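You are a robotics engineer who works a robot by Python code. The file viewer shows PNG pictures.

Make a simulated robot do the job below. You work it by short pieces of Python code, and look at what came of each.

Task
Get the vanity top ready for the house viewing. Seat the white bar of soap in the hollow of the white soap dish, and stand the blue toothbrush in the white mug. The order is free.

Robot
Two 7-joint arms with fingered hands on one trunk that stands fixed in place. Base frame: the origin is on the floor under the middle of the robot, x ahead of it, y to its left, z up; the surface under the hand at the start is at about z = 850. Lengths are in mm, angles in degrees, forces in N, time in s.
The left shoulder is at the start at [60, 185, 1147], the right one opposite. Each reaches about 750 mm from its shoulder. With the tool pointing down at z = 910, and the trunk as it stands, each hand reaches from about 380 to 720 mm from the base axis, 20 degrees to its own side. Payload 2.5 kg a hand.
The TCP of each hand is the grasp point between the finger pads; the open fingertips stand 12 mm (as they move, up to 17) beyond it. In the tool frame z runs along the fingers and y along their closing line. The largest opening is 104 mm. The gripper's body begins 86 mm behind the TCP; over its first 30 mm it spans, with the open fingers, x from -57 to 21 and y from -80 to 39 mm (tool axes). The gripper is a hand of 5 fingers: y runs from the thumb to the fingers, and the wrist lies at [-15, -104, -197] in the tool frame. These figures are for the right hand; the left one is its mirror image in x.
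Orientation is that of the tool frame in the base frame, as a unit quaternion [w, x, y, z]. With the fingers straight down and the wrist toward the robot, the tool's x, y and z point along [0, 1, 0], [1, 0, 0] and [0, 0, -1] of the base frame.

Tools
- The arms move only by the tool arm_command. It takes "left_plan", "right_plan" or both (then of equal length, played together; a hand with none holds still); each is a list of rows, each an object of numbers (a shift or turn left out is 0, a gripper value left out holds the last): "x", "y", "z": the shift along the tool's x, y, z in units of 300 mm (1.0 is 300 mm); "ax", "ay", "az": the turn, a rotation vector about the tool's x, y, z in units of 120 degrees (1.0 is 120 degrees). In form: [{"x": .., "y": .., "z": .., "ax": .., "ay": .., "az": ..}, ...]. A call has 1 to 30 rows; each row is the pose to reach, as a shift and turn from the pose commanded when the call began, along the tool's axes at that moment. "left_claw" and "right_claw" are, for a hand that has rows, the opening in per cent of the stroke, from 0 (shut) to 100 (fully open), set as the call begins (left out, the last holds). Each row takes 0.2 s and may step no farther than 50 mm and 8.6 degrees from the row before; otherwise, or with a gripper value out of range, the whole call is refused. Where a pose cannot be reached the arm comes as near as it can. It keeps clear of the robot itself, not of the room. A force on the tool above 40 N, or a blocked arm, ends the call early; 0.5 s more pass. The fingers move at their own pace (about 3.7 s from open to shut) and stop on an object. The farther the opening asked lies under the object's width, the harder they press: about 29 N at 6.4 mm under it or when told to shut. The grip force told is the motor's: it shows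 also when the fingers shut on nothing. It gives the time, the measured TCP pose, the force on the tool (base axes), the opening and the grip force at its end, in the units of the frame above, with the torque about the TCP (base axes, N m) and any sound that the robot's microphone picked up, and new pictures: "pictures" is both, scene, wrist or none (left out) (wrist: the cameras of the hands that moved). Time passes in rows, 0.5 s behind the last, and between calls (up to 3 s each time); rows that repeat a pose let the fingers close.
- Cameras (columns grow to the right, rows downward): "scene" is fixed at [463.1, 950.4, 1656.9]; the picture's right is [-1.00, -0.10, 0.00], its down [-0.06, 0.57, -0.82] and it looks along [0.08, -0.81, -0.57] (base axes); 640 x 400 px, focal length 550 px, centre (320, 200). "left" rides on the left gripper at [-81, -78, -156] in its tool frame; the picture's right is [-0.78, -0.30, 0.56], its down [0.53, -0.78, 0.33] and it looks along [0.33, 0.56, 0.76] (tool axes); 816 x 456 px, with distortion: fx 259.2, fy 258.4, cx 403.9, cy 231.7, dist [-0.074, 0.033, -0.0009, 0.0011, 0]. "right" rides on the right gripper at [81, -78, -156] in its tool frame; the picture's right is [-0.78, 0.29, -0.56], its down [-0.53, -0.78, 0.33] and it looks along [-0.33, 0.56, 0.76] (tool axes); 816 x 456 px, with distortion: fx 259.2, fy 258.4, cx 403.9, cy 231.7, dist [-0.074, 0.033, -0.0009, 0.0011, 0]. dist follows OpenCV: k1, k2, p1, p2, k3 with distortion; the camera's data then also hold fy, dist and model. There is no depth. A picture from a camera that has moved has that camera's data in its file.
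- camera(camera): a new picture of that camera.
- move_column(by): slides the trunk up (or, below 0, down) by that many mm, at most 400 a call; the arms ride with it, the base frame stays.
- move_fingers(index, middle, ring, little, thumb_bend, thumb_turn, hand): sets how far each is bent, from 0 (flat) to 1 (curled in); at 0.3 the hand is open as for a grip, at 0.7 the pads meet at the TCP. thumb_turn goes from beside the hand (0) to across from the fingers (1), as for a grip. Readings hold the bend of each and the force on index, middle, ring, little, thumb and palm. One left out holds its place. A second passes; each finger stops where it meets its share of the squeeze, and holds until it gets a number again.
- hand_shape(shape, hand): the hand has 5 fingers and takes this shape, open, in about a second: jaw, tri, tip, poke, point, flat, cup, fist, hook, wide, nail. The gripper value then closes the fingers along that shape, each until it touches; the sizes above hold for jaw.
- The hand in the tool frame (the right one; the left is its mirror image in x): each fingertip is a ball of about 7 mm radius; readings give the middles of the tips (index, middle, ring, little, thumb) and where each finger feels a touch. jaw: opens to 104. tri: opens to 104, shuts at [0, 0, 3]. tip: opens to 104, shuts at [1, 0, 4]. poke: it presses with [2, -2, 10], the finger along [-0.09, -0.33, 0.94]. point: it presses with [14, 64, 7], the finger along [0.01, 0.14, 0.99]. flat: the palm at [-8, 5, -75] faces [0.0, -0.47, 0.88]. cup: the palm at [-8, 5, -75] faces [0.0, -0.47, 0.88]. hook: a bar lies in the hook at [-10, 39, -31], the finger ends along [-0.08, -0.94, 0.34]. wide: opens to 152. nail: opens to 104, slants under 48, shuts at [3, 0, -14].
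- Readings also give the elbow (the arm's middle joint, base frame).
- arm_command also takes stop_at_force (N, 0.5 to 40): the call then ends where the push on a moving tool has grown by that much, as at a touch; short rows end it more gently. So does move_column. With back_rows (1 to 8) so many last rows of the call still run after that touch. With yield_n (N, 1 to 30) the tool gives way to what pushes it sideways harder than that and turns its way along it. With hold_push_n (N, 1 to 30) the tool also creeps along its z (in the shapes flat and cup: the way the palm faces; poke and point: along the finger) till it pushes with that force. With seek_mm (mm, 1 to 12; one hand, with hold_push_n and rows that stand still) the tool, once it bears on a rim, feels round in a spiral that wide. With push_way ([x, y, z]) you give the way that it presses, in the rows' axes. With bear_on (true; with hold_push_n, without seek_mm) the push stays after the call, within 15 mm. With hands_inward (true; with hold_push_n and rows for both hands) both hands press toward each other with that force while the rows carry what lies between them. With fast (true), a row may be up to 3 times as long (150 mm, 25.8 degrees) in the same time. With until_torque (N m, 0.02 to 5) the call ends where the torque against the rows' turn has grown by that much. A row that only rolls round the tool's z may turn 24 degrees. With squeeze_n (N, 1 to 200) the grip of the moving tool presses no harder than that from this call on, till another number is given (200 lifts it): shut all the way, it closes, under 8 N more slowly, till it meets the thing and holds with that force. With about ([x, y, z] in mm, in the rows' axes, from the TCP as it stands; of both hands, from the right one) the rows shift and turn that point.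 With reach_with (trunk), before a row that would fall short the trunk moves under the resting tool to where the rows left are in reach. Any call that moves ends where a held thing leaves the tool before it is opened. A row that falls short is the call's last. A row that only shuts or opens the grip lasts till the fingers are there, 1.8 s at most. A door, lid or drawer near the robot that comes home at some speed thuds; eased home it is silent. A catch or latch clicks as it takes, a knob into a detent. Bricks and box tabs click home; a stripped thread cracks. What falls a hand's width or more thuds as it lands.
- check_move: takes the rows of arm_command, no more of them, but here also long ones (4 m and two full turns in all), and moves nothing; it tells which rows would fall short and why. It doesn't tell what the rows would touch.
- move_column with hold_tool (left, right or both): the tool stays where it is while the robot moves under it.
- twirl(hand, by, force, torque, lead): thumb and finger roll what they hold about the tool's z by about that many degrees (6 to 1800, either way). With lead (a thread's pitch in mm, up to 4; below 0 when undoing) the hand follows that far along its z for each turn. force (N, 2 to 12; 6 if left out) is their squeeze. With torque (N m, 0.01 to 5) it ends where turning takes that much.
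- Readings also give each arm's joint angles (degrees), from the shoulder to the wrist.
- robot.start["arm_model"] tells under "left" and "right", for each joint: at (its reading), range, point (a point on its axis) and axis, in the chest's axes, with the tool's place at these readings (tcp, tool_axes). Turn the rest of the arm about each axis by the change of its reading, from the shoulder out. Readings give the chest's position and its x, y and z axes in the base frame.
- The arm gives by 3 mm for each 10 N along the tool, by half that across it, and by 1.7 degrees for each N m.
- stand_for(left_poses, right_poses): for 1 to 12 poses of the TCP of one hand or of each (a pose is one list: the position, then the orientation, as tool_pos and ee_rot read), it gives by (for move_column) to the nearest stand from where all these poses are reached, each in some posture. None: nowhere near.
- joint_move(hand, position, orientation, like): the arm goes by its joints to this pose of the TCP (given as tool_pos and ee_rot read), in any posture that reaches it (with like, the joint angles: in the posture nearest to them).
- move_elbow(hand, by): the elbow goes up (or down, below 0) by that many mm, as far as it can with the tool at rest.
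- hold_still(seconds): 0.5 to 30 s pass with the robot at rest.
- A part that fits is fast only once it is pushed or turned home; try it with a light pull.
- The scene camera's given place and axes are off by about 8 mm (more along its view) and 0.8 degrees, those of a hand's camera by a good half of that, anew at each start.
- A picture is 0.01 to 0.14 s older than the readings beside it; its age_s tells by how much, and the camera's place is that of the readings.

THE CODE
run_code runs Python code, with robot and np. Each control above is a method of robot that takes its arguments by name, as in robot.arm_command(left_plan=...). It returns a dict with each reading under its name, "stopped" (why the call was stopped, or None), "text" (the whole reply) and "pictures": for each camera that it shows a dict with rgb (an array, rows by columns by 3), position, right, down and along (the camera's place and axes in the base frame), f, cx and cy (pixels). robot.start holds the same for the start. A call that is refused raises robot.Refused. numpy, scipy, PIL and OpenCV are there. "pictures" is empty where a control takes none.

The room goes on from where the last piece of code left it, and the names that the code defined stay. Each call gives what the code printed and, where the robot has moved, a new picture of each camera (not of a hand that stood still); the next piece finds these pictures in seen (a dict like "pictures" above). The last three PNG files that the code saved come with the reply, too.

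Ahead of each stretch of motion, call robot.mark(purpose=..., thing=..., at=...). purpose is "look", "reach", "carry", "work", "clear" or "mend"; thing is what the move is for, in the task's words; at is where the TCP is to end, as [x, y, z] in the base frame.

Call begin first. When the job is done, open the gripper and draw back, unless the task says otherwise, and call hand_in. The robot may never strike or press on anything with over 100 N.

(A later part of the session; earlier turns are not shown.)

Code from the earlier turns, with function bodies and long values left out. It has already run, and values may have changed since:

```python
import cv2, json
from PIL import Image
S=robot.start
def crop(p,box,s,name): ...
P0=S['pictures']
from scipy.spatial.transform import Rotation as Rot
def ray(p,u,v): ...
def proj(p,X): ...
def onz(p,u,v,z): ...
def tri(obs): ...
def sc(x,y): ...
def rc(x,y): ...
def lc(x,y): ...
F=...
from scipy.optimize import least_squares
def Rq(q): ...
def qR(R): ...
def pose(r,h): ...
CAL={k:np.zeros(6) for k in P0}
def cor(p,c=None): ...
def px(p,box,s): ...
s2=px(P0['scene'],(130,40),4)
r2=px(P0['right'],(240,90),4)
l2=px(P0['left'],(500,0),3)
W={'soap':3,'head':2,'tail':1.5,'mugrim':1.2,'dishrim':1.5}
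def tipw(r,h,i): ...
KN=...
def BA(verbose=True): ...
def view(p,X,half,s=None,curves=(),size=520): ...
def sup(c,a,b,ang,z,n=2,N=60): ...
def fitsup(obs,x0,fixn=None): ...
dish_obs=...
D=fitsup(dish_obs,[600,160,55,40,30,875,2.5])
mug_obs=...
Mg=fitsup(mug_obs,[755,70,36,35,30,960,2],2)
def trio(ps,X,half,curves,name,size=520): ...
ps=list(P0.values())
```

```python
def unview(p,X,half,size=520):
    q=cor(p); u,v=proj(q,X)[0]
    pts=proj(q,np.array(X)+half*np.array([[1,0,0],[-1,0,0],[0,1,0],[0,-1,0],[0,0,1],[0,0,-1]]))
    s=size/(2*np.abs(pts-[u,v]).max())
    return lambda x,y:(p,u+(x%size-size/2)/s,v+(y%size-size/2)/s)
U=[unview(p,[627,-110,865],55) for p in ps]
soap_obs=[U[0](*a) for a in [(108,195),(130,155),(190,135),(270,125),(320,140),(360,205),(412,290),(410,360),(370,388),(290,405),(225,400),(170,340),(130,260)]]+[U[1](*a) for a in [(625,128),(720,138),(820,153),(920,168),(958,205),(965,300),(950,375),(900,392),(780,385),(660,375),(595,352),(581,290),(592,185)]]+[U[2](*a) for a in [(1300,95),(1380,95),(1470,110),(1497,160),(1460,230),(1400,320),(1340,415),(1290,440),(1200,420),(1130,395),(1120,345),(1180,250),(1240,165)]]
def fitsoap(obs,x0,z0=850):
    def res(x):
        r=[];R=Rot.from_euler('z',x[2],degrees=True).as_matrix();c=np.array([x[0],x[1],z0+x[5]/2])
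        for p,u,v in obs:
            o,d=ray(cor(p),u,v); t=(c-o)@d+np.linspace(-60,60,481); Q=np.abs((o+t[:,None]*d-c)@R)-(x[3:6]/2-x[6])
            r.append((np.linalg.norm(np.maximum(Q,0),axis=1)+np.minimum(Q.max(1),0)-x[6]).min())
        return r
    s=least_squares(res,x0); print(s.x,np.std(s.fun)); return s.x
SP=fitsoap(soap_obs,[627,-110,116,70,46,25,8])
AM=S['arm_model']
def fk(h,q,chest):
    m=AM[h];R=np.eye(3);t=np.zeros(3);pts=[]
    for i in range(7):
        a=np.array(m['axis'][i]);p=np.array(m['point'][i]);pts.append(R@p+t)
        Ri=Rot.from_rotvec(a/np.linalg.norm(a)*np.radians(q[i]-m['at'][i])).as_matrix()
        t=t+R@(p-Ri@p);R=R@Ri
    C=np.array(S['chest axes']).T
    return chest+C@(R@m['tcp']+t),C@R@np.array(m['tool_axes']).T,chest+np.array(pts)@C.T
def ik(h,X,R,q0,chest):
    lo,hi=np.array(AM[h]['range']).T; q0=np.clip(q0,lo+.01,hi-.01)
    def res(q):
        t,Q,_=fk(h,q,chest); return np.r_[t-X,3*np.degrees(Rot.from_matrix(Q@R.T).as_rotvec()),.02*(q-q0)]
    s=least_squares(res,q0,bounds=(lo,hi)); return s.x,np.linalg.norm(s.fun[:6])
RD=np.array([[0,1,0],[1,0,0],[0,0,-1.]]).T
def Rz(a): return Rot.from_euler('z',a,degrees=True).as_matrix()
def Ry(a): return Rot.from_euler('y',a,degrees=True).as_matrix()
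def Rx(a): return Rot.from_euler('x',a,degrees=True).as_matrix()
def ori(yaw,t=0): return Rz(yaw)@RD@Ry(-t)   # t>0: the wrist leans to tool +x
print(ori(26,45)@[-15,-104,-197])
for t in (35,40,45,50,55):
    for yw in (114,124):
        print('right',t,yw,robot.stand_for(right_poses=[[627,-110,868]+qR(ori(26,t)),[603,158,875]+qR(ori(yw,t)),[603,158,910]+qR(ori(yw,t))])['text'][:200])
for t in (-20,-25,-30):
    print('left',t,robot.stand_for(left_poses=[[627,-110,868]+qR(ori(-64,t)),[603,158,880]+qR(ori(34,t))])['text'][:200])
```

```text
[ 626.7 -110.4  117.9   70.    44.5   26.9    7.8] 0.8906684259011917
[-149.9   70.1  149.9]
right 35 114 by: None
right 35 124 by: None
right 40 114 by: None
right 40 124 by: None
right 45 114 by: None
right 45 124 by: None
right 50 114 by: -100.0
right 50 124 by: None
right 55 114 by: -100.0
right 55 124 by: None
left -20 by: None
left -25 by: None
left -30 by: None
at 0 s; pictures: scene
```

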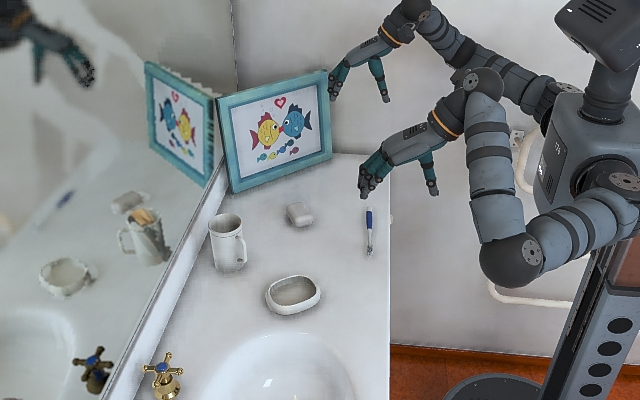

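```python
CH=np.array(S['chest position'])
def sf(h,*ps_): return robot.stand_for(**{h+'_poses':[list(map(float,X))+qR(R) for X,R in ps_]}).get('by')
def info(h,X,R,dz=0):
    q,e=ik(h,np.array(X,float),R,np.array(S[h+'_joint angles']),CH+[0,0,dz]); pts=fk(h,q,CH+[0,0,dz])[2]
    w=np.array(X)+R@[-15 if h=='right' else 15,-104,-197]
    return f"q {q} err {e:.1f} d {np.linalg.norm(w-pts[1]):.0f} elbow {pts[3]} by {sf(h,(X,R))}"
for t in (45,50,55,60):
    print('R soap',t,info('right',[627,-110,868],ori(28,t),-100))
    for yw in (110,118,124): print('  R dish',t,yw,info('right',[603,158,875],ori(yw,t),-100))
for t in (-20,-30,-40):
    print('L soap',t,info('left',[627,-110,868],ori(-62,t),-100))
    for yw in (20,34): print('  L dish',t,yw,info('left',[603,158,875],ori(yw,t),-100))
```

```text
R soap 45 q [  88.3   18.1  -93.6   76.2 -146.    73.8 -154.9] err 0.0 d 438 elbow [ 323.  -250.6 1037.7] by -100.0
  R dish 45 110 q [ 105.3  -10.  -139.1   45.4 -164.   -28.4 -128.1] err 0.1 d 500 elbow [ 318.6 -125.8 1101.7] by -100.0
  R dish 45 118 q [ 100.4  -11.6 -139.2   33.  -164.   -42.2 -133.5] err 0.1 d 515 elbow [ 320.6 -118.3 1079.1] by None
  R dish 45 124 q [  92.2  -17.1 -141.8   11.6 -164.   -58.4 -135. ] err 1.1 d 528 elbow [ 315.3  -94.3 1040.6] by None
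R soap 50 q [  88.7   16.5  -96.7   76.6 -149.5   75.6 -153.4] err 0.0 d 438 elbow [ 324.7 -243.4 1038. ] by -100.0
  R dish 50 110 q [ 105.6   -6.7 -135.9   52.9 -159.5  -20.4 -139. ] err 0.1 d 488 elbow [ 321.  -140.4 1104.3] by -100.0
  R dish 50 118 q [ 101.4   -6.9 -133.9   43.2 -164.   -33.3 -141.6] err 0.1 d 503 elbow [ 324.2 -139.  1085.5] by None
  R dish 50 124 q [  97.5   -9.6 -134.8   31.5 -164.   -45.4 -144.2] err 0.1 d 517 elbow [ 323.9 -126.7 1066.9] by None
R soap 55 q [  88.9   14.8  -99.9   76.6 -152.8   77.5 -152.1] err 0.0 d 438 elbow [ 326.3 -235.6 1037.9] by -100.0
  R dish 55 110 q [ 103.8   -3.  -130.9   58.5 -155.3  -13.4 -151.7] err 0.1 d 478 elbow [ 324.6 -156.5 1098.1] by -100.0
  R dish 55 118 q [ 100.2   -2.7 -128.5   50.1 -164.   -26.3 -150. ] err 0.1 d 493 elbow [ 327.3 -157.3 1082. ] by -100.0
  R dish 55 124 q [  97.7   -4.8 -129.5   40.7 -164.   -37.8 -152.3] err 0.1 d 506 elbow [ 327.5 -147.7 1069.6] by None
R soap 60 q [  88.9   13.  -103.1   76.2 -155.9   79.4 -150.9] err 0.0 d 438 elbow [ 327.7 -227.2 1037.1] by -100.0
  R dish 60 110 q [  99.8    1.2 -123.6   62.8 -152.8   -7.3 -165.3] err 0.1 d 469 elbow [ 328.6 -174.5 1081.9] by -100.0
  R dish 60 118 q [  97.7    1.  -123.3   55.2 -162.7  -20.7 -160. ] err 0.1 d 484 elbow [ 329.6 -173.5 1072.1] by -100.0
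  R dish 60 124 q [  96.    -0.8 -124.1   46.9 -164.   -32.1 -160.7] err 0.1 d 498 elbow [ 329.8 -165.3 1063.4] by -100.0
L soap -20 q [ 85.9 -15.7 -63.7  23.4  64.  -55.4 -32.5] err 0.2 d 523 elbow [ 315.6   94.2 1037.1] by None
  L dish -20 20 q [ 86.9  14.6 -79.   59.2  40.7 -94.3  52.8] err 0.0 d 477 elbow [ 326.7  233.4 1036.1] by -100.0
  L dish -20 34 q [ 88.8   5.8 -80.6  43.2  40.7 -97.6  59.2] err 0.0 d 503 elbow [ 331.2  192.2 1043.9] by None
L soap -30 q [ 84.   -8.9 -75.   42.5  55.1 -53.5 -17.1] err 0.1 d 505 elbow [ 323.4  123.5 1024.2] by None
  L dish -30 20 q [ 88.5   6.8 -84.4  48.8  39.  -96.   47.7] err 0.0 d 495 elbow [ 331.   196.8 1041.3] by -100.0
  L dish -30 34 q [ 90.2 -11.2 -84.6  12.3  38.5 -91.5  46. ] err 0.7 d 528 elbow [ 321.4  112.3 1049.3] by None
L soap -40 q [ 84.5  -6.3 -84.   52.5  44.8 -52.2  -5. ] err 0.0 d 489 elbow [ 325.7  134.9 1023.3] by -100.0
  L dish -40 20 q [ 88.5  -2.5 -89.3  34.8  36.6 -95.7  41.1] err 0.1 d 513 elbow [ 329.3  152.7 1039.8] by None
  L dish -40 34 q [ 88.8 -14.9 -88.2   8.9  35.6 -92.1  42. ] err 14.9 d 551 elbow [ 316.3   95.8 1041.7] by None
at 0 s; pictures: scene
```

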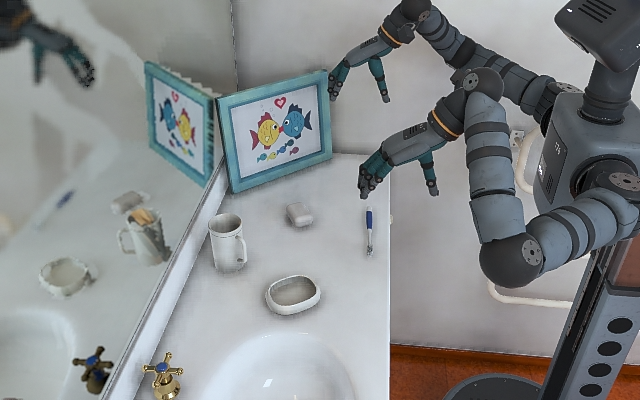

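```python
def row(X0,R0,X,R):
    d=R0.T@(np.array(X,float)-X0)/300; a=np.degrees(Rot.from_matrix(R0.T@R).as_rotvec())/120
    return dict(zip(['x','y','z','ax','ay','az'],map(float,np.r_[d,a])))
CMD={h:pose(S,h) for h in ('left','right')}
def side(a,pitch):
    z=Rz(a)@Ry(pitch)@[1,0,0]; x=Rz(a)@Ry(pitch)@[0,0,1]; return np.stack([x,np.cross(z,x),z],1)
print(info('left',[455,-62,862],ori(2.6)))
for a in (10,20,30,40):
    for pt in (15,):
        print(a,pt,info('left',[770,75,980],side(a,pt)))
        print('   up',info('left',[785,85,1100],side(a,pt)))
wp=[([455,-62,920],ori(2.6)),([455,-62,862],ori(2.6)),([455,-62,930],ori(2.6)),([680,40,1100],side(25,15)),([785,82,1100],side(25,15)),([770,75,980],side(25,15))]
print(robot.check_move(left_plan=[row(*CMD['left'],X,R) for X,R in wp])['text'])
def ortho(p,x0,x1,y0,y1,z,s=6):
    xs=np.arange(x1,x0,-1/s);ys=np.arange(y1,y0,-1/s);Xg,Yg=np.meshgrid(xs,ys,indexing='ij')
    uv=proj(cor(p),np.stack([Xg.ravel(),Yg.ravel(),np.full(Xg.size,z)],1)).astype(np.float32).reshape(*Xg.shape,2)
    im=cv2.remap(p['rgb'],uv[...,0],uv[...,1],cv2.INTER_CUBIC).copy()
    for x in range(int(np.ceil(x0/10))*10,int(x1),10):
        cv2.putText(im,str(x),(2,int((x1-x)*s)+4),0,.4,(255,0,0),1)
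        for y in range(int(np.ceil(y0/10))*10,int(y1),10): cv2.circle(im,(int((y1-y)*s),int((x1-x)*s)),1,(255,0,0),-1)
    for y in range(int(np.ceil(y0/20))*20,int(y1),20): cv2.putText(im,str(y),(int((y1-y)*s)-12,12),0,.4,(255,0,0),1)
    return im
Image.fromarray(np.vstack([ortho(p,428,486,-200,35,856) for p in ps])).save('a.png')
trio([P0['scene']],P0['right']['position'],130,[np.array([P0['right']['position']])],'b.png',700)
```

```text
q [ 66.7   7.5 -82.9  95.2  30.3 -93.1  84.8] err 0.0 d 384 elbow [ 309.8  200.3 1042. ] by 0.0
10 15 q [  81.1    9.3 -100.    28.4   13.1    8.6    0.1] err 0.1 d 519 elbow [ 326.4  208.7 1101.5] by None
   up q [  84.4    3.8  -42.1   21.5   81.2  -28.  -119.2] err 0.3 d 524 elbow [ 331.   189.1 1134.7] by None
20 15 q [ 79.1   8.  -92.   33.9   4.8  -8.3   2.9] err 0.1 d 515 elbow [ 325.7  202.5 1094.8] by None
   up q [ 89.3   7.  -78.9  29.9  65.3 -17.4 -65.8] err 0.2 d 518 elbow [ 331.   198.  1147.2] by None
30 15 q [  81.1    1.5 -100.4   29.4    4.1  -19.7   14.4] err 0.1 d 519 elbow [ 327.1  172.  1101.1] by None
   up q [ 92.6   1.1 -92.2  25.5  42.6 -21.1 -28.9] err 0.1 d 522 elbow [ 330.6  169.5 1158. ] by None
40 15 q [  79.8  -11.8 -105.6    9.3   13.5  -22.1   12.3] err 3.8 d 532 elbow [ 315.8  110.5 1095. ] by None
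   up q [ 92.  -10.4 -91.1   9.2  34.4 -24.4 -21.5] err 5.5 d 534 elbow [ 322.3  116.  1155.1] by None
every row is in reach
left fingertips at the last pose, as now bent (base frame): [[796.0, 23.0, 974.0], [801.0, 24.0, 990.0], [802.0, 23.0, 1008.0], [787.0, 20.0, 1027.0], [747.0, 129.0, 980.0]]
at 0 s; pictures: scene, a.png, b.png
```

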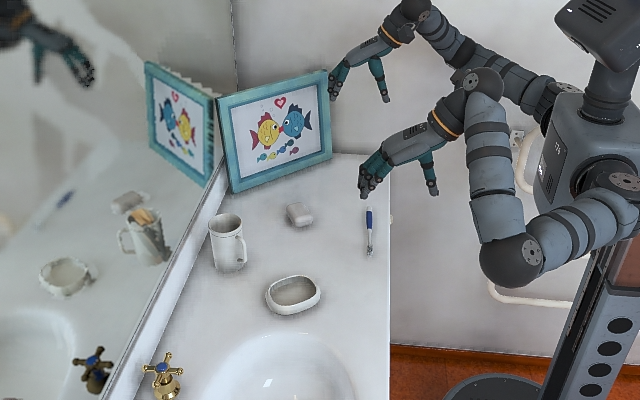

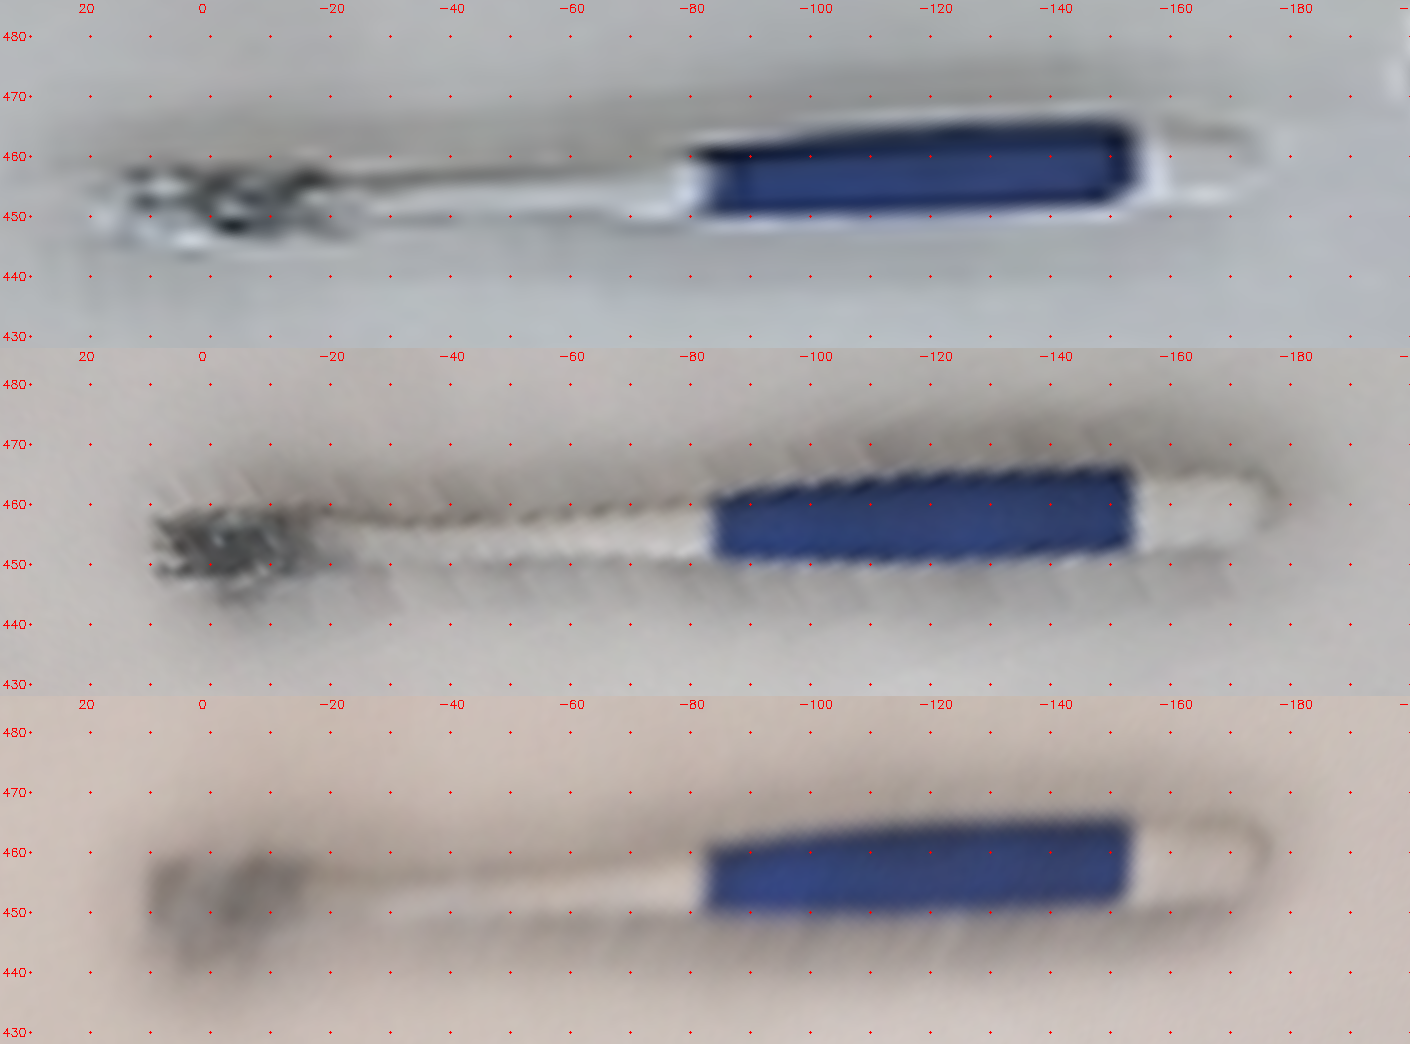

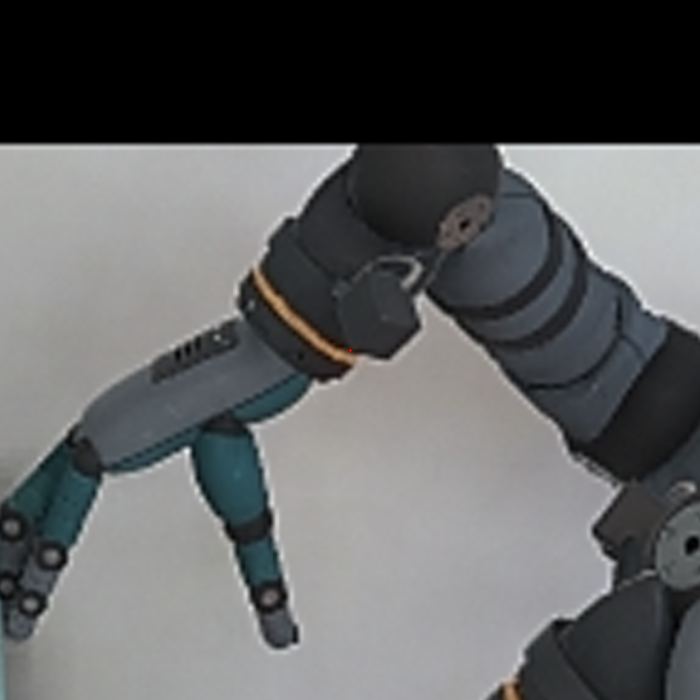

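```python
from scipy.interpolate import PchipInterpolator
from scipy.spatial.transform import RotationSpline
LAST=dict(S)
def path(h,wps,v=42,w=7.5,nmin=3,start=None):
    X0,R0=start or CMD[h]
    Xs=np.array([X0]+[np.array(a,float) for a,b in wps]); Rs=[R0]+[b for a,b in wps]
    rv=np.array([Rot.from_matrix(R0.T@R).as_rotvec() for R in Rs])
    seg=[max(np.linalg.norm(Xs[i+1]-Xs[i])/v,np.degrees(Rot.from_matrix(Rs[i].T@Rs[i+1]).magnitude())/w,1e-3) for i in range(len(wps))]
    s=np.r_[0,np.cumsum(seg)]; fx=PchipInterpolator(s,Xs); fr=PchipInterpolator(s,rv)
    ss=np.linspace(0,s[-1],600); Xd=fx(ss); Rd=Rot.from_rotvec(fr(ss))
    c=np.r_[0,np.cumsum(np.maximum(np.linalg.norm(np.diff(Xd,axis=0),axis=1)/v,np.degrees((Rd[:-1].inv()*Rd[1:]).magnitude())/w)+1e-9)]
    n=max(nmin,int(np.ceil(c[-1]+2.5))); tt=np.linspace(0,n,n*20+1); sp=np.minimum(1,np.minimum(tt,n-tt)/2.5)
    u=np.r_[0,np.cumsum((sp[1:]+sp[:-1])/2)]; u=u[::20][1:]/u[-1]; sk=np.interp(u*c[-1],c,ss)
    return [(fx(a),R0@Rot.from_rotvec(fr(a)).as_matrix()) for a in sk]
def show(r,h):
    print('stopped',r['stopped'],'t',r['time_s'],'chest',r.get('chest position'))
    for k in ('tool_pos','ee_rot','force','moment','finger_gap','finger_force','bend','finger forces','fingertips','joint angles','elbow'): print(' ',k,r.get(h+'_'+k))
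    print({k:v for k,v in r.items() if k not in S})
def run(h,pl,claw=None,**kw):
    global LAST
    a={h+'_plan':[row(*CMD[h],X,R) for X,R in pl]}
    if claw is not None: a[h+'_claw']=claw
    r=robot.arm_command(**a,**kw); LAST=r
    CMD[h]=pose(r,h) if (r['stopped'] or 'hold_push_n' in kw) else (np.array(pl[-1][0],float),pl[-1][1])
    show(r,h); return r
def chk(h,pl):
    t=robot.check_move(**{h+'_plan':[row(*CMD[h],X,R) for X,R in pl]})['text']; print(len(pl),t); return t.startswith('every row')
def snap():
    o={}
    for k,p in seen.items(): o[k]=dict(p,name=k)
    return o
RB=ori(2.4)
pl=path('left',[([450,-45,965],RB),([454.9,-66,890],RB)])
if chk('left',pl):
    robot.mark(purpose='reach',thing='blue toothbrush',at=[455,-66,862])
    r=robot.hand_shape(shape='tri',hand='left'); show(r,'left')
    r=run('left',pl,claw=23)
```

```text
11 every row is in reach
left fingertips at the last pose, as now bent (base frame): [[513.0, -70.0, 888.0], [513.0, -53.0, 887.0], [514.0, -36.0, 891.0], [510.0, -21.0, 910.0], [396.0, -69.0, 888.0]]
stopped None t 0.9 chest [4.8, -0.5, 1146.6]
  tool_pos [410.6, 153.4, 1129.1]
  ee_rot [-0.001, 0.707, 0.707, 0.0]
  force [1.0, -0.9, 0.4]
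  moment [0.02, 0.0, 0.0]
  finger_gap 102.1
  finger_force 0.0
  bend [0.31, 0.3, 0.92, 0.92, 0.3, 0.97]
  finger forces [0.0, 0.1, 0.1, 0.1, 0.0, 0.1]
  fingertips [[-9.2, 57.9, 3.5], [9.1, 58.8, 4.0], [25.0, -7.5, -49.9], [37.8, -9.3, -55.5], [0.4, -59.2, 2.2]]
  joint angles [91.9, 44.3, -47.1, 118.5, 74.8, -115.3, 61.3]
  elbow [264.2, 363.0, 1166.4]
{}
stopped None t 4.2 chest [5.4, -0.9, 1146.8]
  tool_pos [455.2, -69.8, 891.0]
  ee_rot [0.001, 0.692, 0.722, 0.0]
  force [0.2, 0.6, 0.7]
  moment [-0.01, -0.01, 0.02]
  finger_gap 23.7
  finger_force 0.0
  bend [0.61, 0.61, 0.95, 0.96, 0.61, 1.0]
  finger forces [0.0, 0.0, 0.0, 0.2, 0.0, 0.1]
  fingertips [[-8.7, 19.0, 3.8], [9.6, 19.5, 4.0], [24.5, -6.9, -55.2], [36.0, -8.7, -61.5], [0.5, -20.5, 2.9]]
  joint angles [82.6, 7.3, -94.2, 97.4, 44.8, -88.5, 95.0]
  elbow [326.8, 198.7, 1107.6]
{"left joints allow a turn about the tool's z of": [140.0, -70.0]}
at 4 s; pictures: scene, left
```

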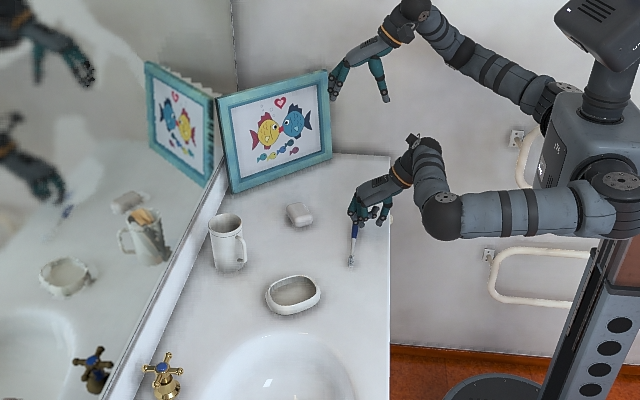

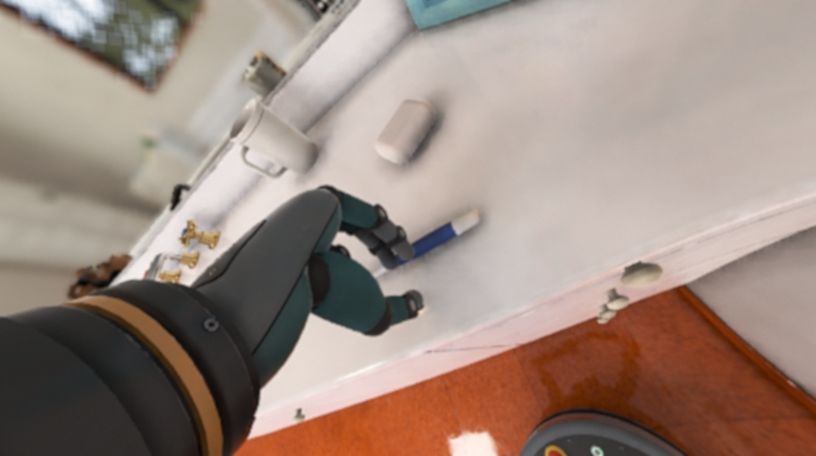

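```python
print(r['text'])
def cams():
    global LAST
    o={}
    for k in ('scene','right','left'):
        rr=robot.camera(camera=k); o[k]=dict(rr['pictures'][k],name=k)
    return o,rr
P1,rr=cams(); print(rr['text'])
print(P1['left']['position'])
ps1=list(P1.values())
Image.fromarray(np.vstack([ortho(p,440,520,-180,70,856,5) for p in ps1])).save('a.png')
Image.fromarray(P1['right']['rgb']).resize((1632,912),Image.BICUBIC).save('b.png')
crop(P1['left'],(210,0,530,350),4,'c.png')
```

```text
time_s: 4.2
left_tool_pos: [455.2, -69.8, 891.0]
left_ee_rot: [0.001, 0.692, 0.722, 0.0]
left_force: [0.2, 0.6, 0.7]
left_moment: [-0.01, -0.01, 0.02]
left_finger_gap: 23.7
left_finger_force: 0.0
left_shape: tri
left_bend: [0.61, 0.61, 0.95, 0.96, 0.61, 1.0]
left_finger forces: [0.0, 0.0, 0.0, 0.2, 0.0, 0.1]
left_fingertips: [[-8.7, 19.0, 3.8], [9.6, 19.5, 4.0], [24.5, -6.9, -55.2], [36.0, -8.7, -61.5], [0.5, -20.5, 2.9]]
left_joint angles: [82.6, 7.3, -94.2, 97.4, 44.8, -88.5, 95.0]
left_elbow: [326.8, 198.7, 1107.6]
right_tool_pos: [497.8, -181.6, 1146.2]
right_ee_rot: [-0.001, 0.708, 0.707, 0.0]
right_force: [0.4, 0.7, 0.2]
right_moment: [0.0, 0.01, 0.02]
right_finger_gap: 103.3
right_finger_force: 0.0
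right_shape: jaw
right_bend: [0.3, 0.3, 0.3, 0.3, 0.3, 0.97]
right_finger forces: [0.0, 0.1, 0.0, 0.1, 0.0, 0.0]
right_fingertips: [[6.6, 57.6, 1.8], [-10.8, 58.7, 3.8], [-28.1, 58.9, 0.1], [-43.0, 57.1, -18.7], [-0.5, -59.4, 2.8]]
right_joint angles: [101.2, 43.8, -61.4, 95.2, -107.7, 101.1, -135.0]
right_elbow: [261.2, -358.4, 1197.4]
left joints allow a turn about the tool's z of: [140.0, -70.0]
trunk travel left (down, up): [-702.0, 148.0]
chest position: [5.4, -0.9, 1146.8]
chest axes: [[1.0, 0.0, -0.0042], [0.0, 1.0, 0.0013], [0.0042, -0.0013, 1.0]]
taken
[ 380.1 -150.8 1047.1]
at 4 s; pictures: a.png, b.png, c.png
```

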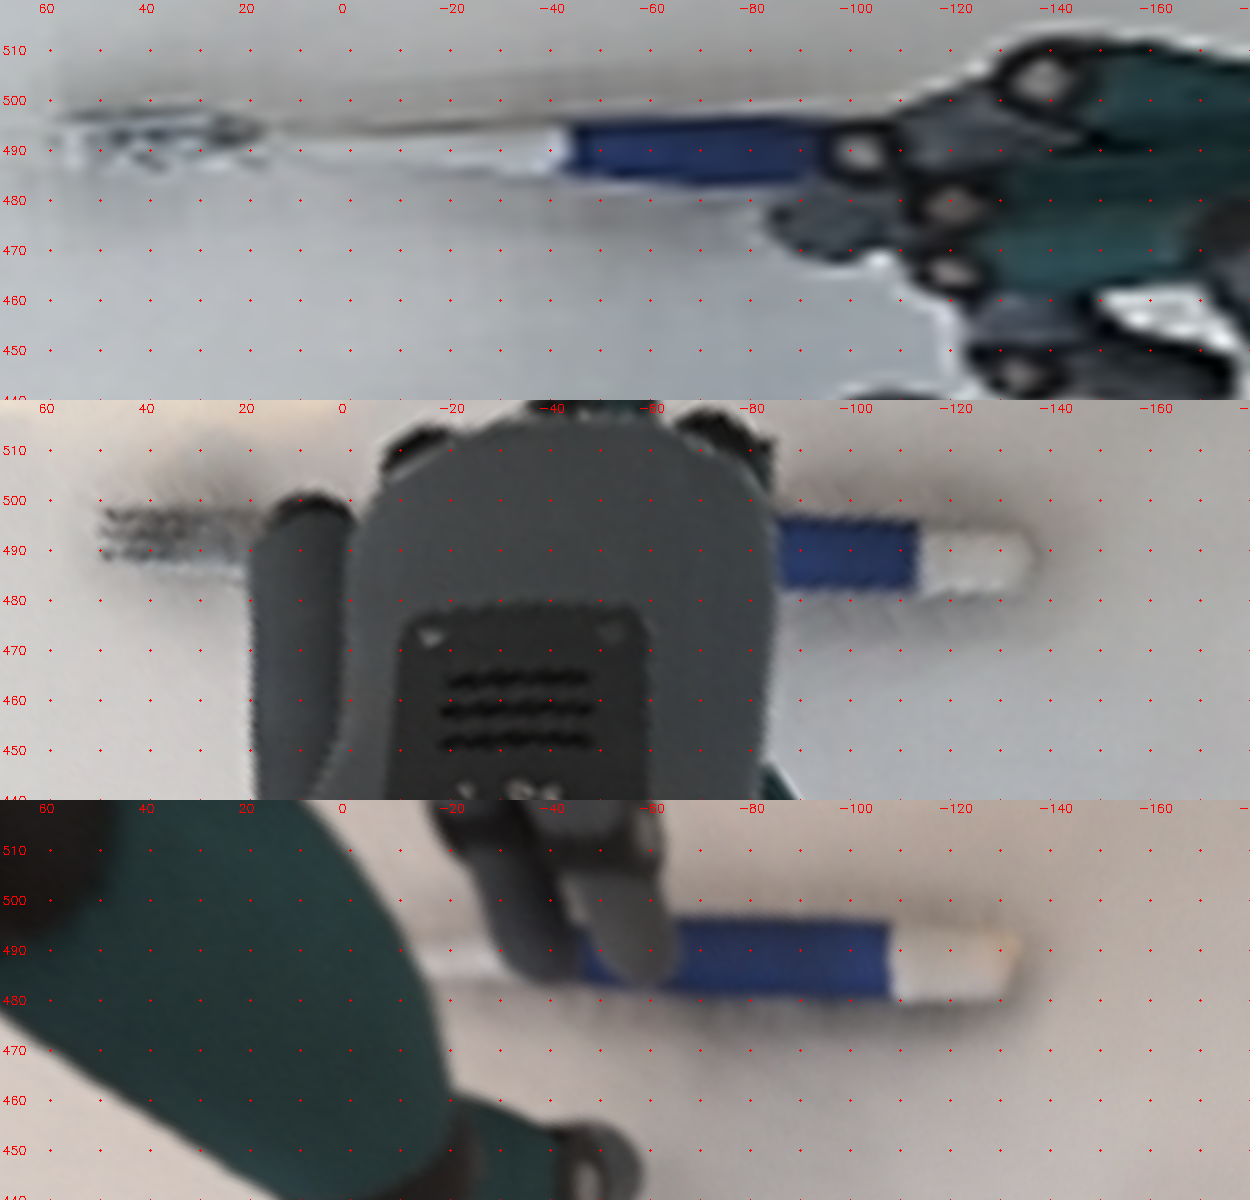

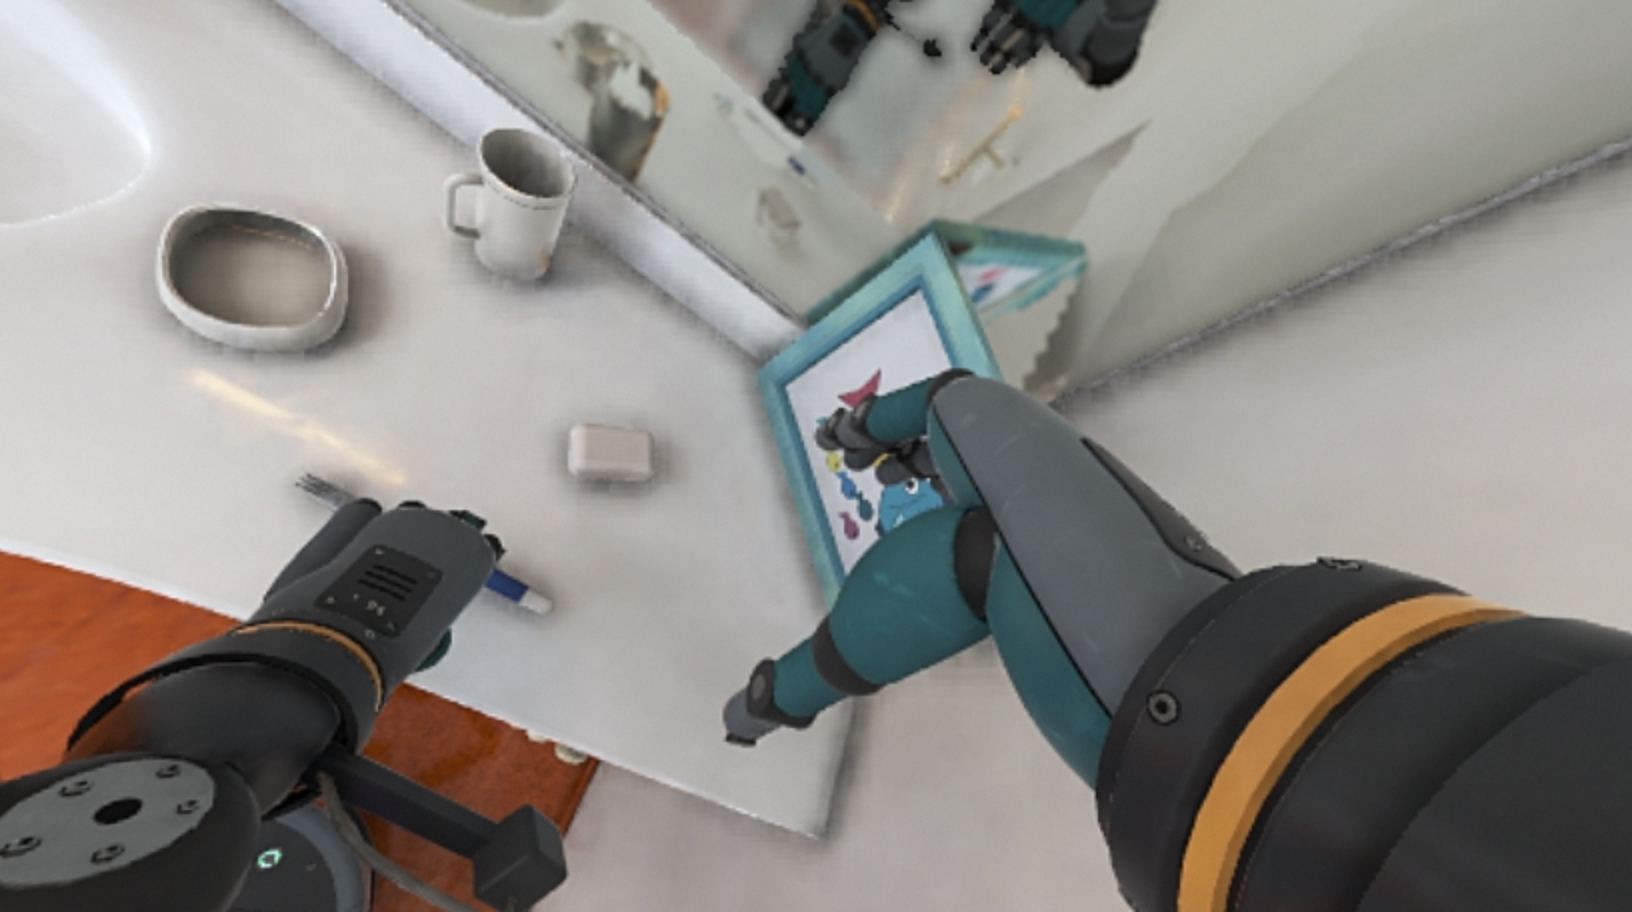

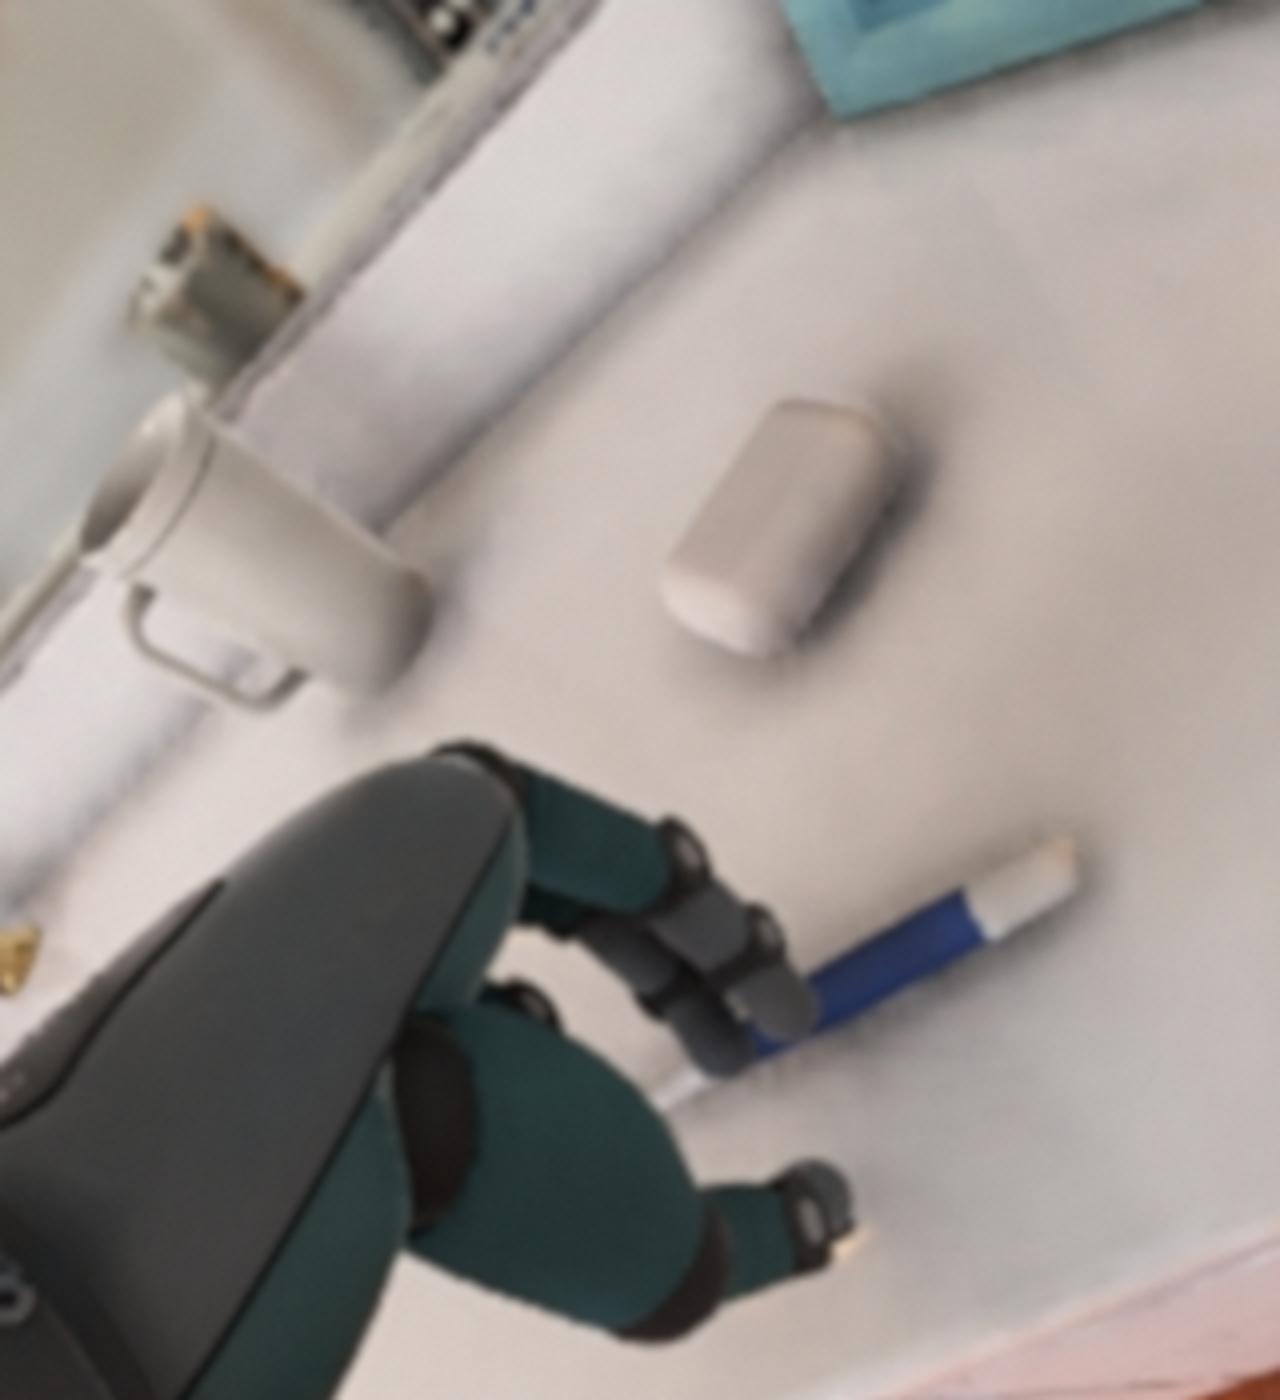

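```python
print({k:v for k,v in rr.items() if k!='pictures'})
c=robot.check_move(left_plan=[dict(x=0)]); print({k:v for k,v in c.items() if k!='pictures'})
print([tipw(r,'left',i) for i in range(5)])
print({k:(p['position'],p['age_s']) for k,p in seen.items()})
P1b,_=cams()
Image.fromarray(np.vstack([ortho(p,470,510,-180,70,856,5) for p in [P1['scene'],P1b['scene'],P1['right'],P1b['right'],P1['left'],P1b['left']]])).save('a.png')
l3=px(P1['left'],(210,0),4); r3=px(P1['right'],(0,0),2)
F['f_obl'].append(l3(838,119))
F['blue_tail2']=[l3(972,915),r3(524,594)]
F['tail2']=[l3(1076,863),r3(551,607)]; W['tail2']=1.5
F['mugrim'].append(l3(133,475))
LM=BA()
```

```text
{'stopped': None, 'text': 'taken', 'taken': ''}
{'stopped': None, 'text': 'every row is in reach\nleft fingertips at the last pose, as now bent (base frame): [[474.0, -75.0, 887.0], [474.0, -57.0, 887.0], [447.0, -42.0, 945.0], [444.0, -31.0, 952.0], [435.0, -68.0, 888.0]]', 'every row is in reach': '', 'left fingertips at the last pose, as now bent (base frame)': [[474.0, -75.0, 887.0], [474.0, -57.0, 887.0], [447.0, -42.0, 945.0], [444.0, -31.0, 952.0], [435.0, -68.0, 888.0]]}
[array([474.6, -77.7, 887.2]), array([474.3, -59.4, 887. ]), array([447.2, -45.5, 946.2]), array([444.9, -34.1, 952.4]), array([434.7, -70.2, 888.1])]
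{'scene': (array([ 463.1,  950.4, 1656.9]), 0.048), 'right': (array([ 419.1, -100.1, 1301.5]), 0.028), 'left': (array([ 380.1, -150.8, 1047.1]), 0.045)}
scene [0.21, 1.59, 0.63, 0.11, -0.23, -0.43]
right [2.24, 0.28, -6.3, 0.23, -0.25, 0.12]
left [1.24, -0.44, -10.09, -0.36, -0.01, 0.32]
blue_neck [454.7 -81.3 859.4] sd [1.5 1.7 3. ] [0.4, 0.2, 0.5]
blue_tail [ 458.1 -150.8  860.1] sd [1.6 2.  3. ] [0.2, 0.8, 0.3]
tail [ 458.7 -175.1  855.3] sd [2.2 3.1 5.5] [0.3, 2.0, 1.0]
head [451.3  -0.1 858.9] sd [2.3 2.3 5.1] [0.1, 0.5, 0.4]
soap [ 625.  -108.   879.6] sd [5.5 4.5 8.7] [0.7, 0.7, 0.8]
mugrim [753.1  70.3 964.7] sd [2.5 2.4 2.6] [0.1, 0.4, 0.3, 0.6]
dishrim [598.9 161.3 877.4] sd [2.6 2.7 3.4] [0.6, 0.6, 1.3]
f_bl [ 791.9 -220.6  887.5] sd [3.  2.6 3.6] [0.2, 0.1, 0.1]
f_tl [ 808.1 -239.2 1074.1] sd [3.1 2.5 2.9] [0.2, 0.1]
f_obl [ 808.6 -191.   857.9] sd [2.6 2.1 2.7] [0.2, 0.9, 0.5, 0.5]
eye [ 688.9 -333.7  996.8] sd [2.8 3.3 3.5] [0.1, 0.0]
pfish [ 668.2 -337.8  912.2] sd [2.6 3.5 4. ] [0.1, 0.0]
yfish [ 721.3 -291.6  917.9] sd [2.8 3.  3.7] [0.1, 0.1]
tailtip [ 770.6 -261.9 1008.3] sd [2.9 2.7 3.2] [0.0, 0.0]
estop [164.6  46.8 233.1] sd [ 6.2  3.  26.3] [0.1, 0.1]
green [165.9 -43.1 233.6] sd [ 6.2  3.4 25.7] [0.5, 0.3]
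blue_tail2 [ 487.4 -109.3  859.8] sd [1.9 1.6 3.7] [0.3, 0.9]
tail2 [ 489.2 -133.1  852.7] sd [3.4 1.8 6.8] [0.0, 0.1]
[[-0.1, -0.2], [0.4, 0.3], [-0.5, 1.0], [3.1, -0.2], [1.7, -1.0], [0.3, 2.6]]
at 4 s; pictures: scene, a.png
```

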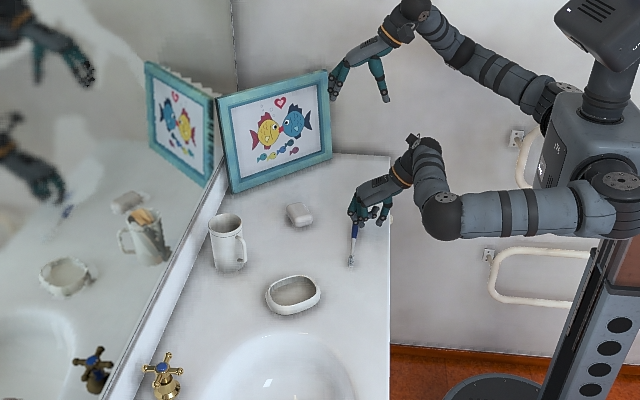

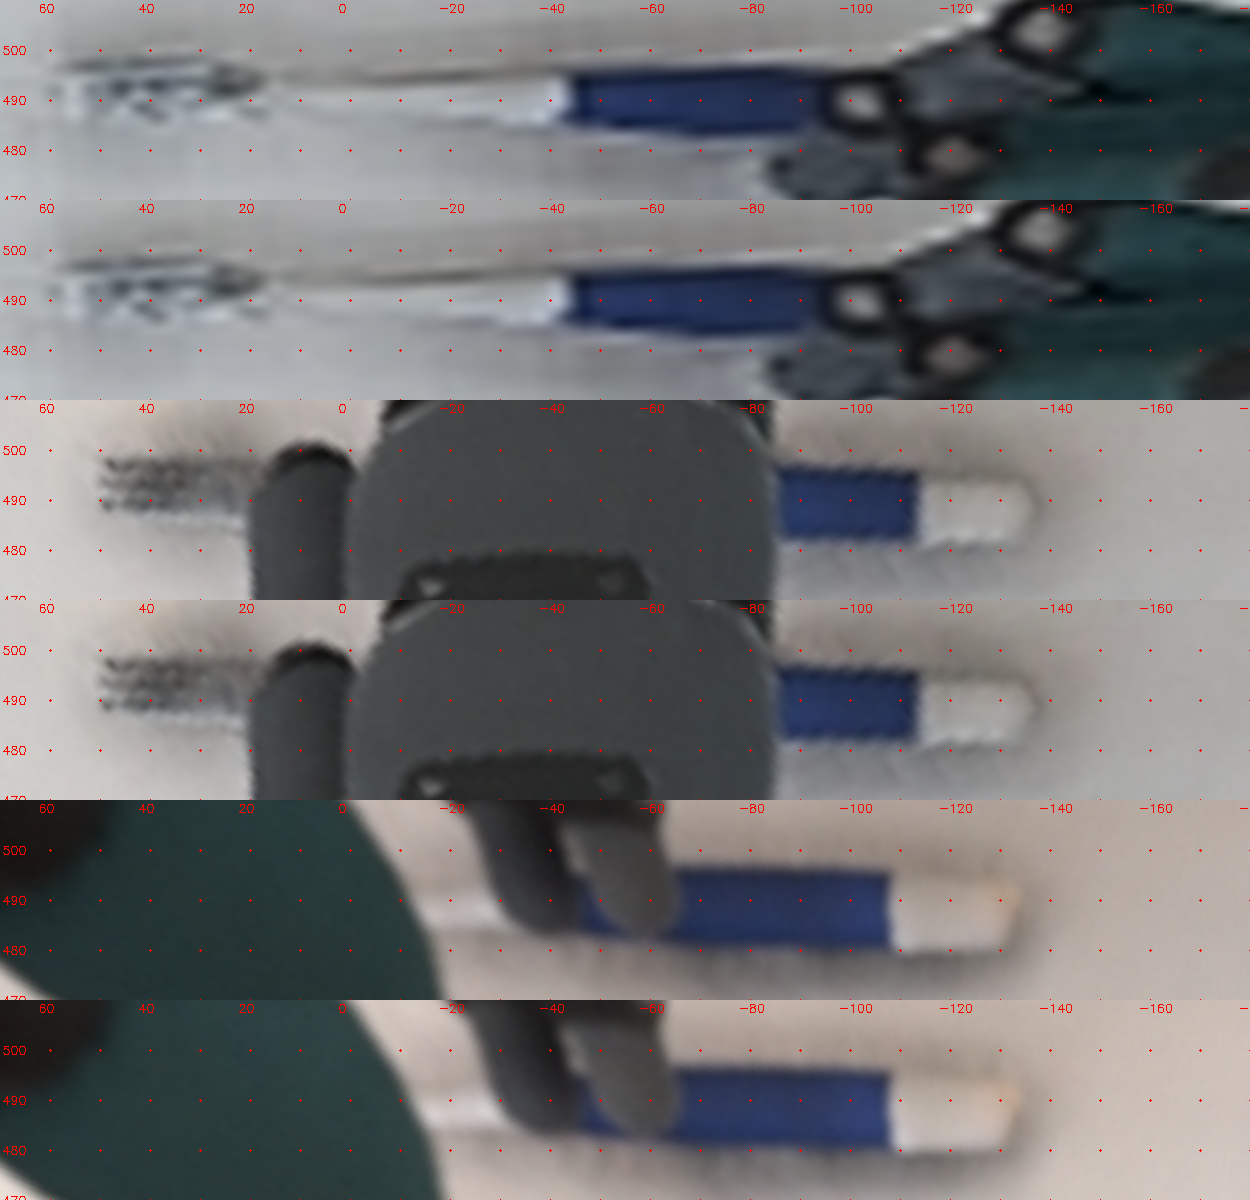

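```python
RB=ori(-1.0)
robot.mark(purpose='reach',thing='blue toothbrush',at=[489.5,-23,862])
pl=path('left',[([486,-28,886],RB),([489.5,-23,873],RB)],v=25)
r=run('left',pl)
r=run('left',[(np.array([489.5,-23,z]),RB) for z in np.arange(870,853,-2.)],stop_at_force=2.5)
print(r['text'][:300])
```

```text
stopped None t 5.8 chest [5.6, -0.6, 1146.8]
  tool_pos [491.3, -22.5, 873.0]
  ee_rot [-0.002, 0.713, 0.702, 0.001]
  force [-1.2, 0.1, 0.1]
  moment [-0.01, -0.01, -0.01]
  finger_gap 23.7
  finger_force 0.0
  bend [0.61, 0.61, 0.95, 0.96, 0.61, 1.0]
  finger forces [0.1, 0.1, 0.0, 0.0, 0.0, 0.0]
  fingertips [[-8.7, 19.0, 3.8], [9.6, 19.5, 4.0], [24.5, -6.9, -55.2], [36.0, -8.7, -61.5], [0.5, -20.5, 2.9]]
  joint angles [81.0, 16.1, -94.8, 96.0, 43.3, -79.0, 85.6]
  elbow [319.8, 242.4, 1103.6]
{"left joints allow a turn about the tool's z of": [120.0, -80.0]}
stopped stopped in row 8 (left hand): the force on the tool changed by as much as was asked; the commanded pose now lies on the row's line, as far along as the tool got t 7.8 chest [5.3, -0.5, 1146.8]
  tool_pos [489.7, -24.2, 862.1]
  ee_rot [-0.003, 0.713, 0.702, 0.0]
  force [-0.8, 0.5, 1.5]
  moment [0.0, 0.05, -0.04]
  finger_gap 23.8
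  finger_force 0.2
  bend [0.61, 0.61, 0.95, 0.96, 0.61, 1.0]
  finger forces [0.0, 0.1, 0.0, 0.0, 1.4, 0.0]
  fingertips [[-8.7, 19.0, 3.8], [9.6, 19.5, 4.0], [24.5, -6.9, -55.2], [36.0, -8.7, -61.5], [0.5, -20.5, 2.9]]
  joint angles [79.6, 15.8, -95.3, 95.2, 41.9, -78.1, 85.9]
  elbow [320.2, 236.9, 1093.9]
{'left_touch': [None, None, None, None, [-3.1, -22.6, 12.4]], "left joints allow a turn about the tool's z of": [120.0, -80.0], 'stopped in row 8 (left hand)': "the force on the tool changed by as much as was asked; the commanded pose now lies on the row's line, as far along as the tool got"}
time_s: 7.8
left_tool_pos: [489.7, -24.2, 862.1]
left_ee_rot: [-0.003, 0.713, 0.702, 0.0]
left_force: [-0.8, 0.5, 1.5]
left_moment: [0.0, 0.05, -0.04]
left_finger_gap: 23.8
left_finger_force: 0.2
left_shape: tri
left_bend: [0.61, 0.61, 0.95, 0.96, 0.61, 1.0]
left_finger forces: [0.0, 0.1, 0.0, 0.0,
at 8 s; pictures: scene, left
```

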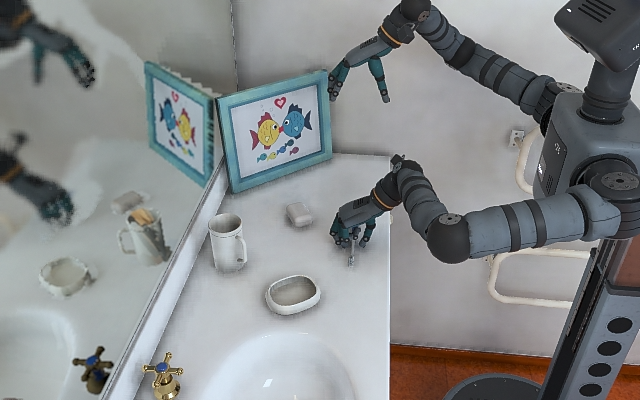

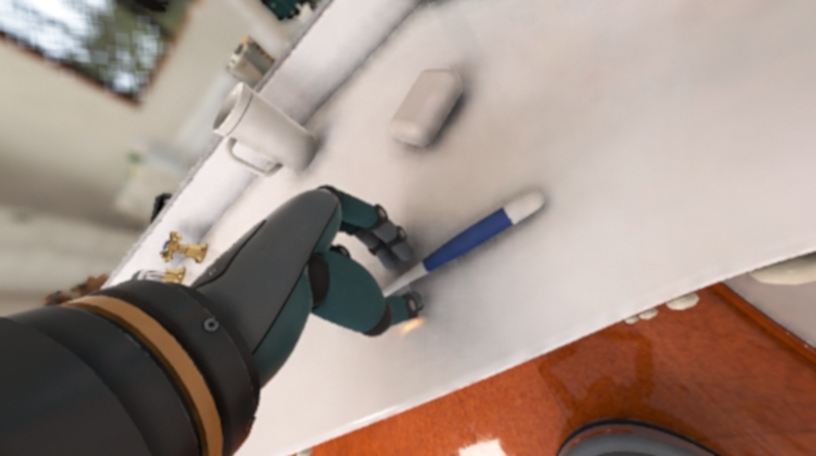

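```python
P2,_=cams()
crop(P2['left'],(350,170,570,340),6,'a.png')
trio(list(P2.values()),[490,10,858],60,[],'b.png')
Image.fromarray(np.vstack([ortho(p,465,515,-160,70,856,6) for p in [P2['scene'],P2['right'],P1['left'],P2['left']]])).save('c.png')
print(P2['left']['position'])
```

```text
[ 411.6 -103.1 1018.9]
at 8 s; pictures: a.png, b.png, c.png
```

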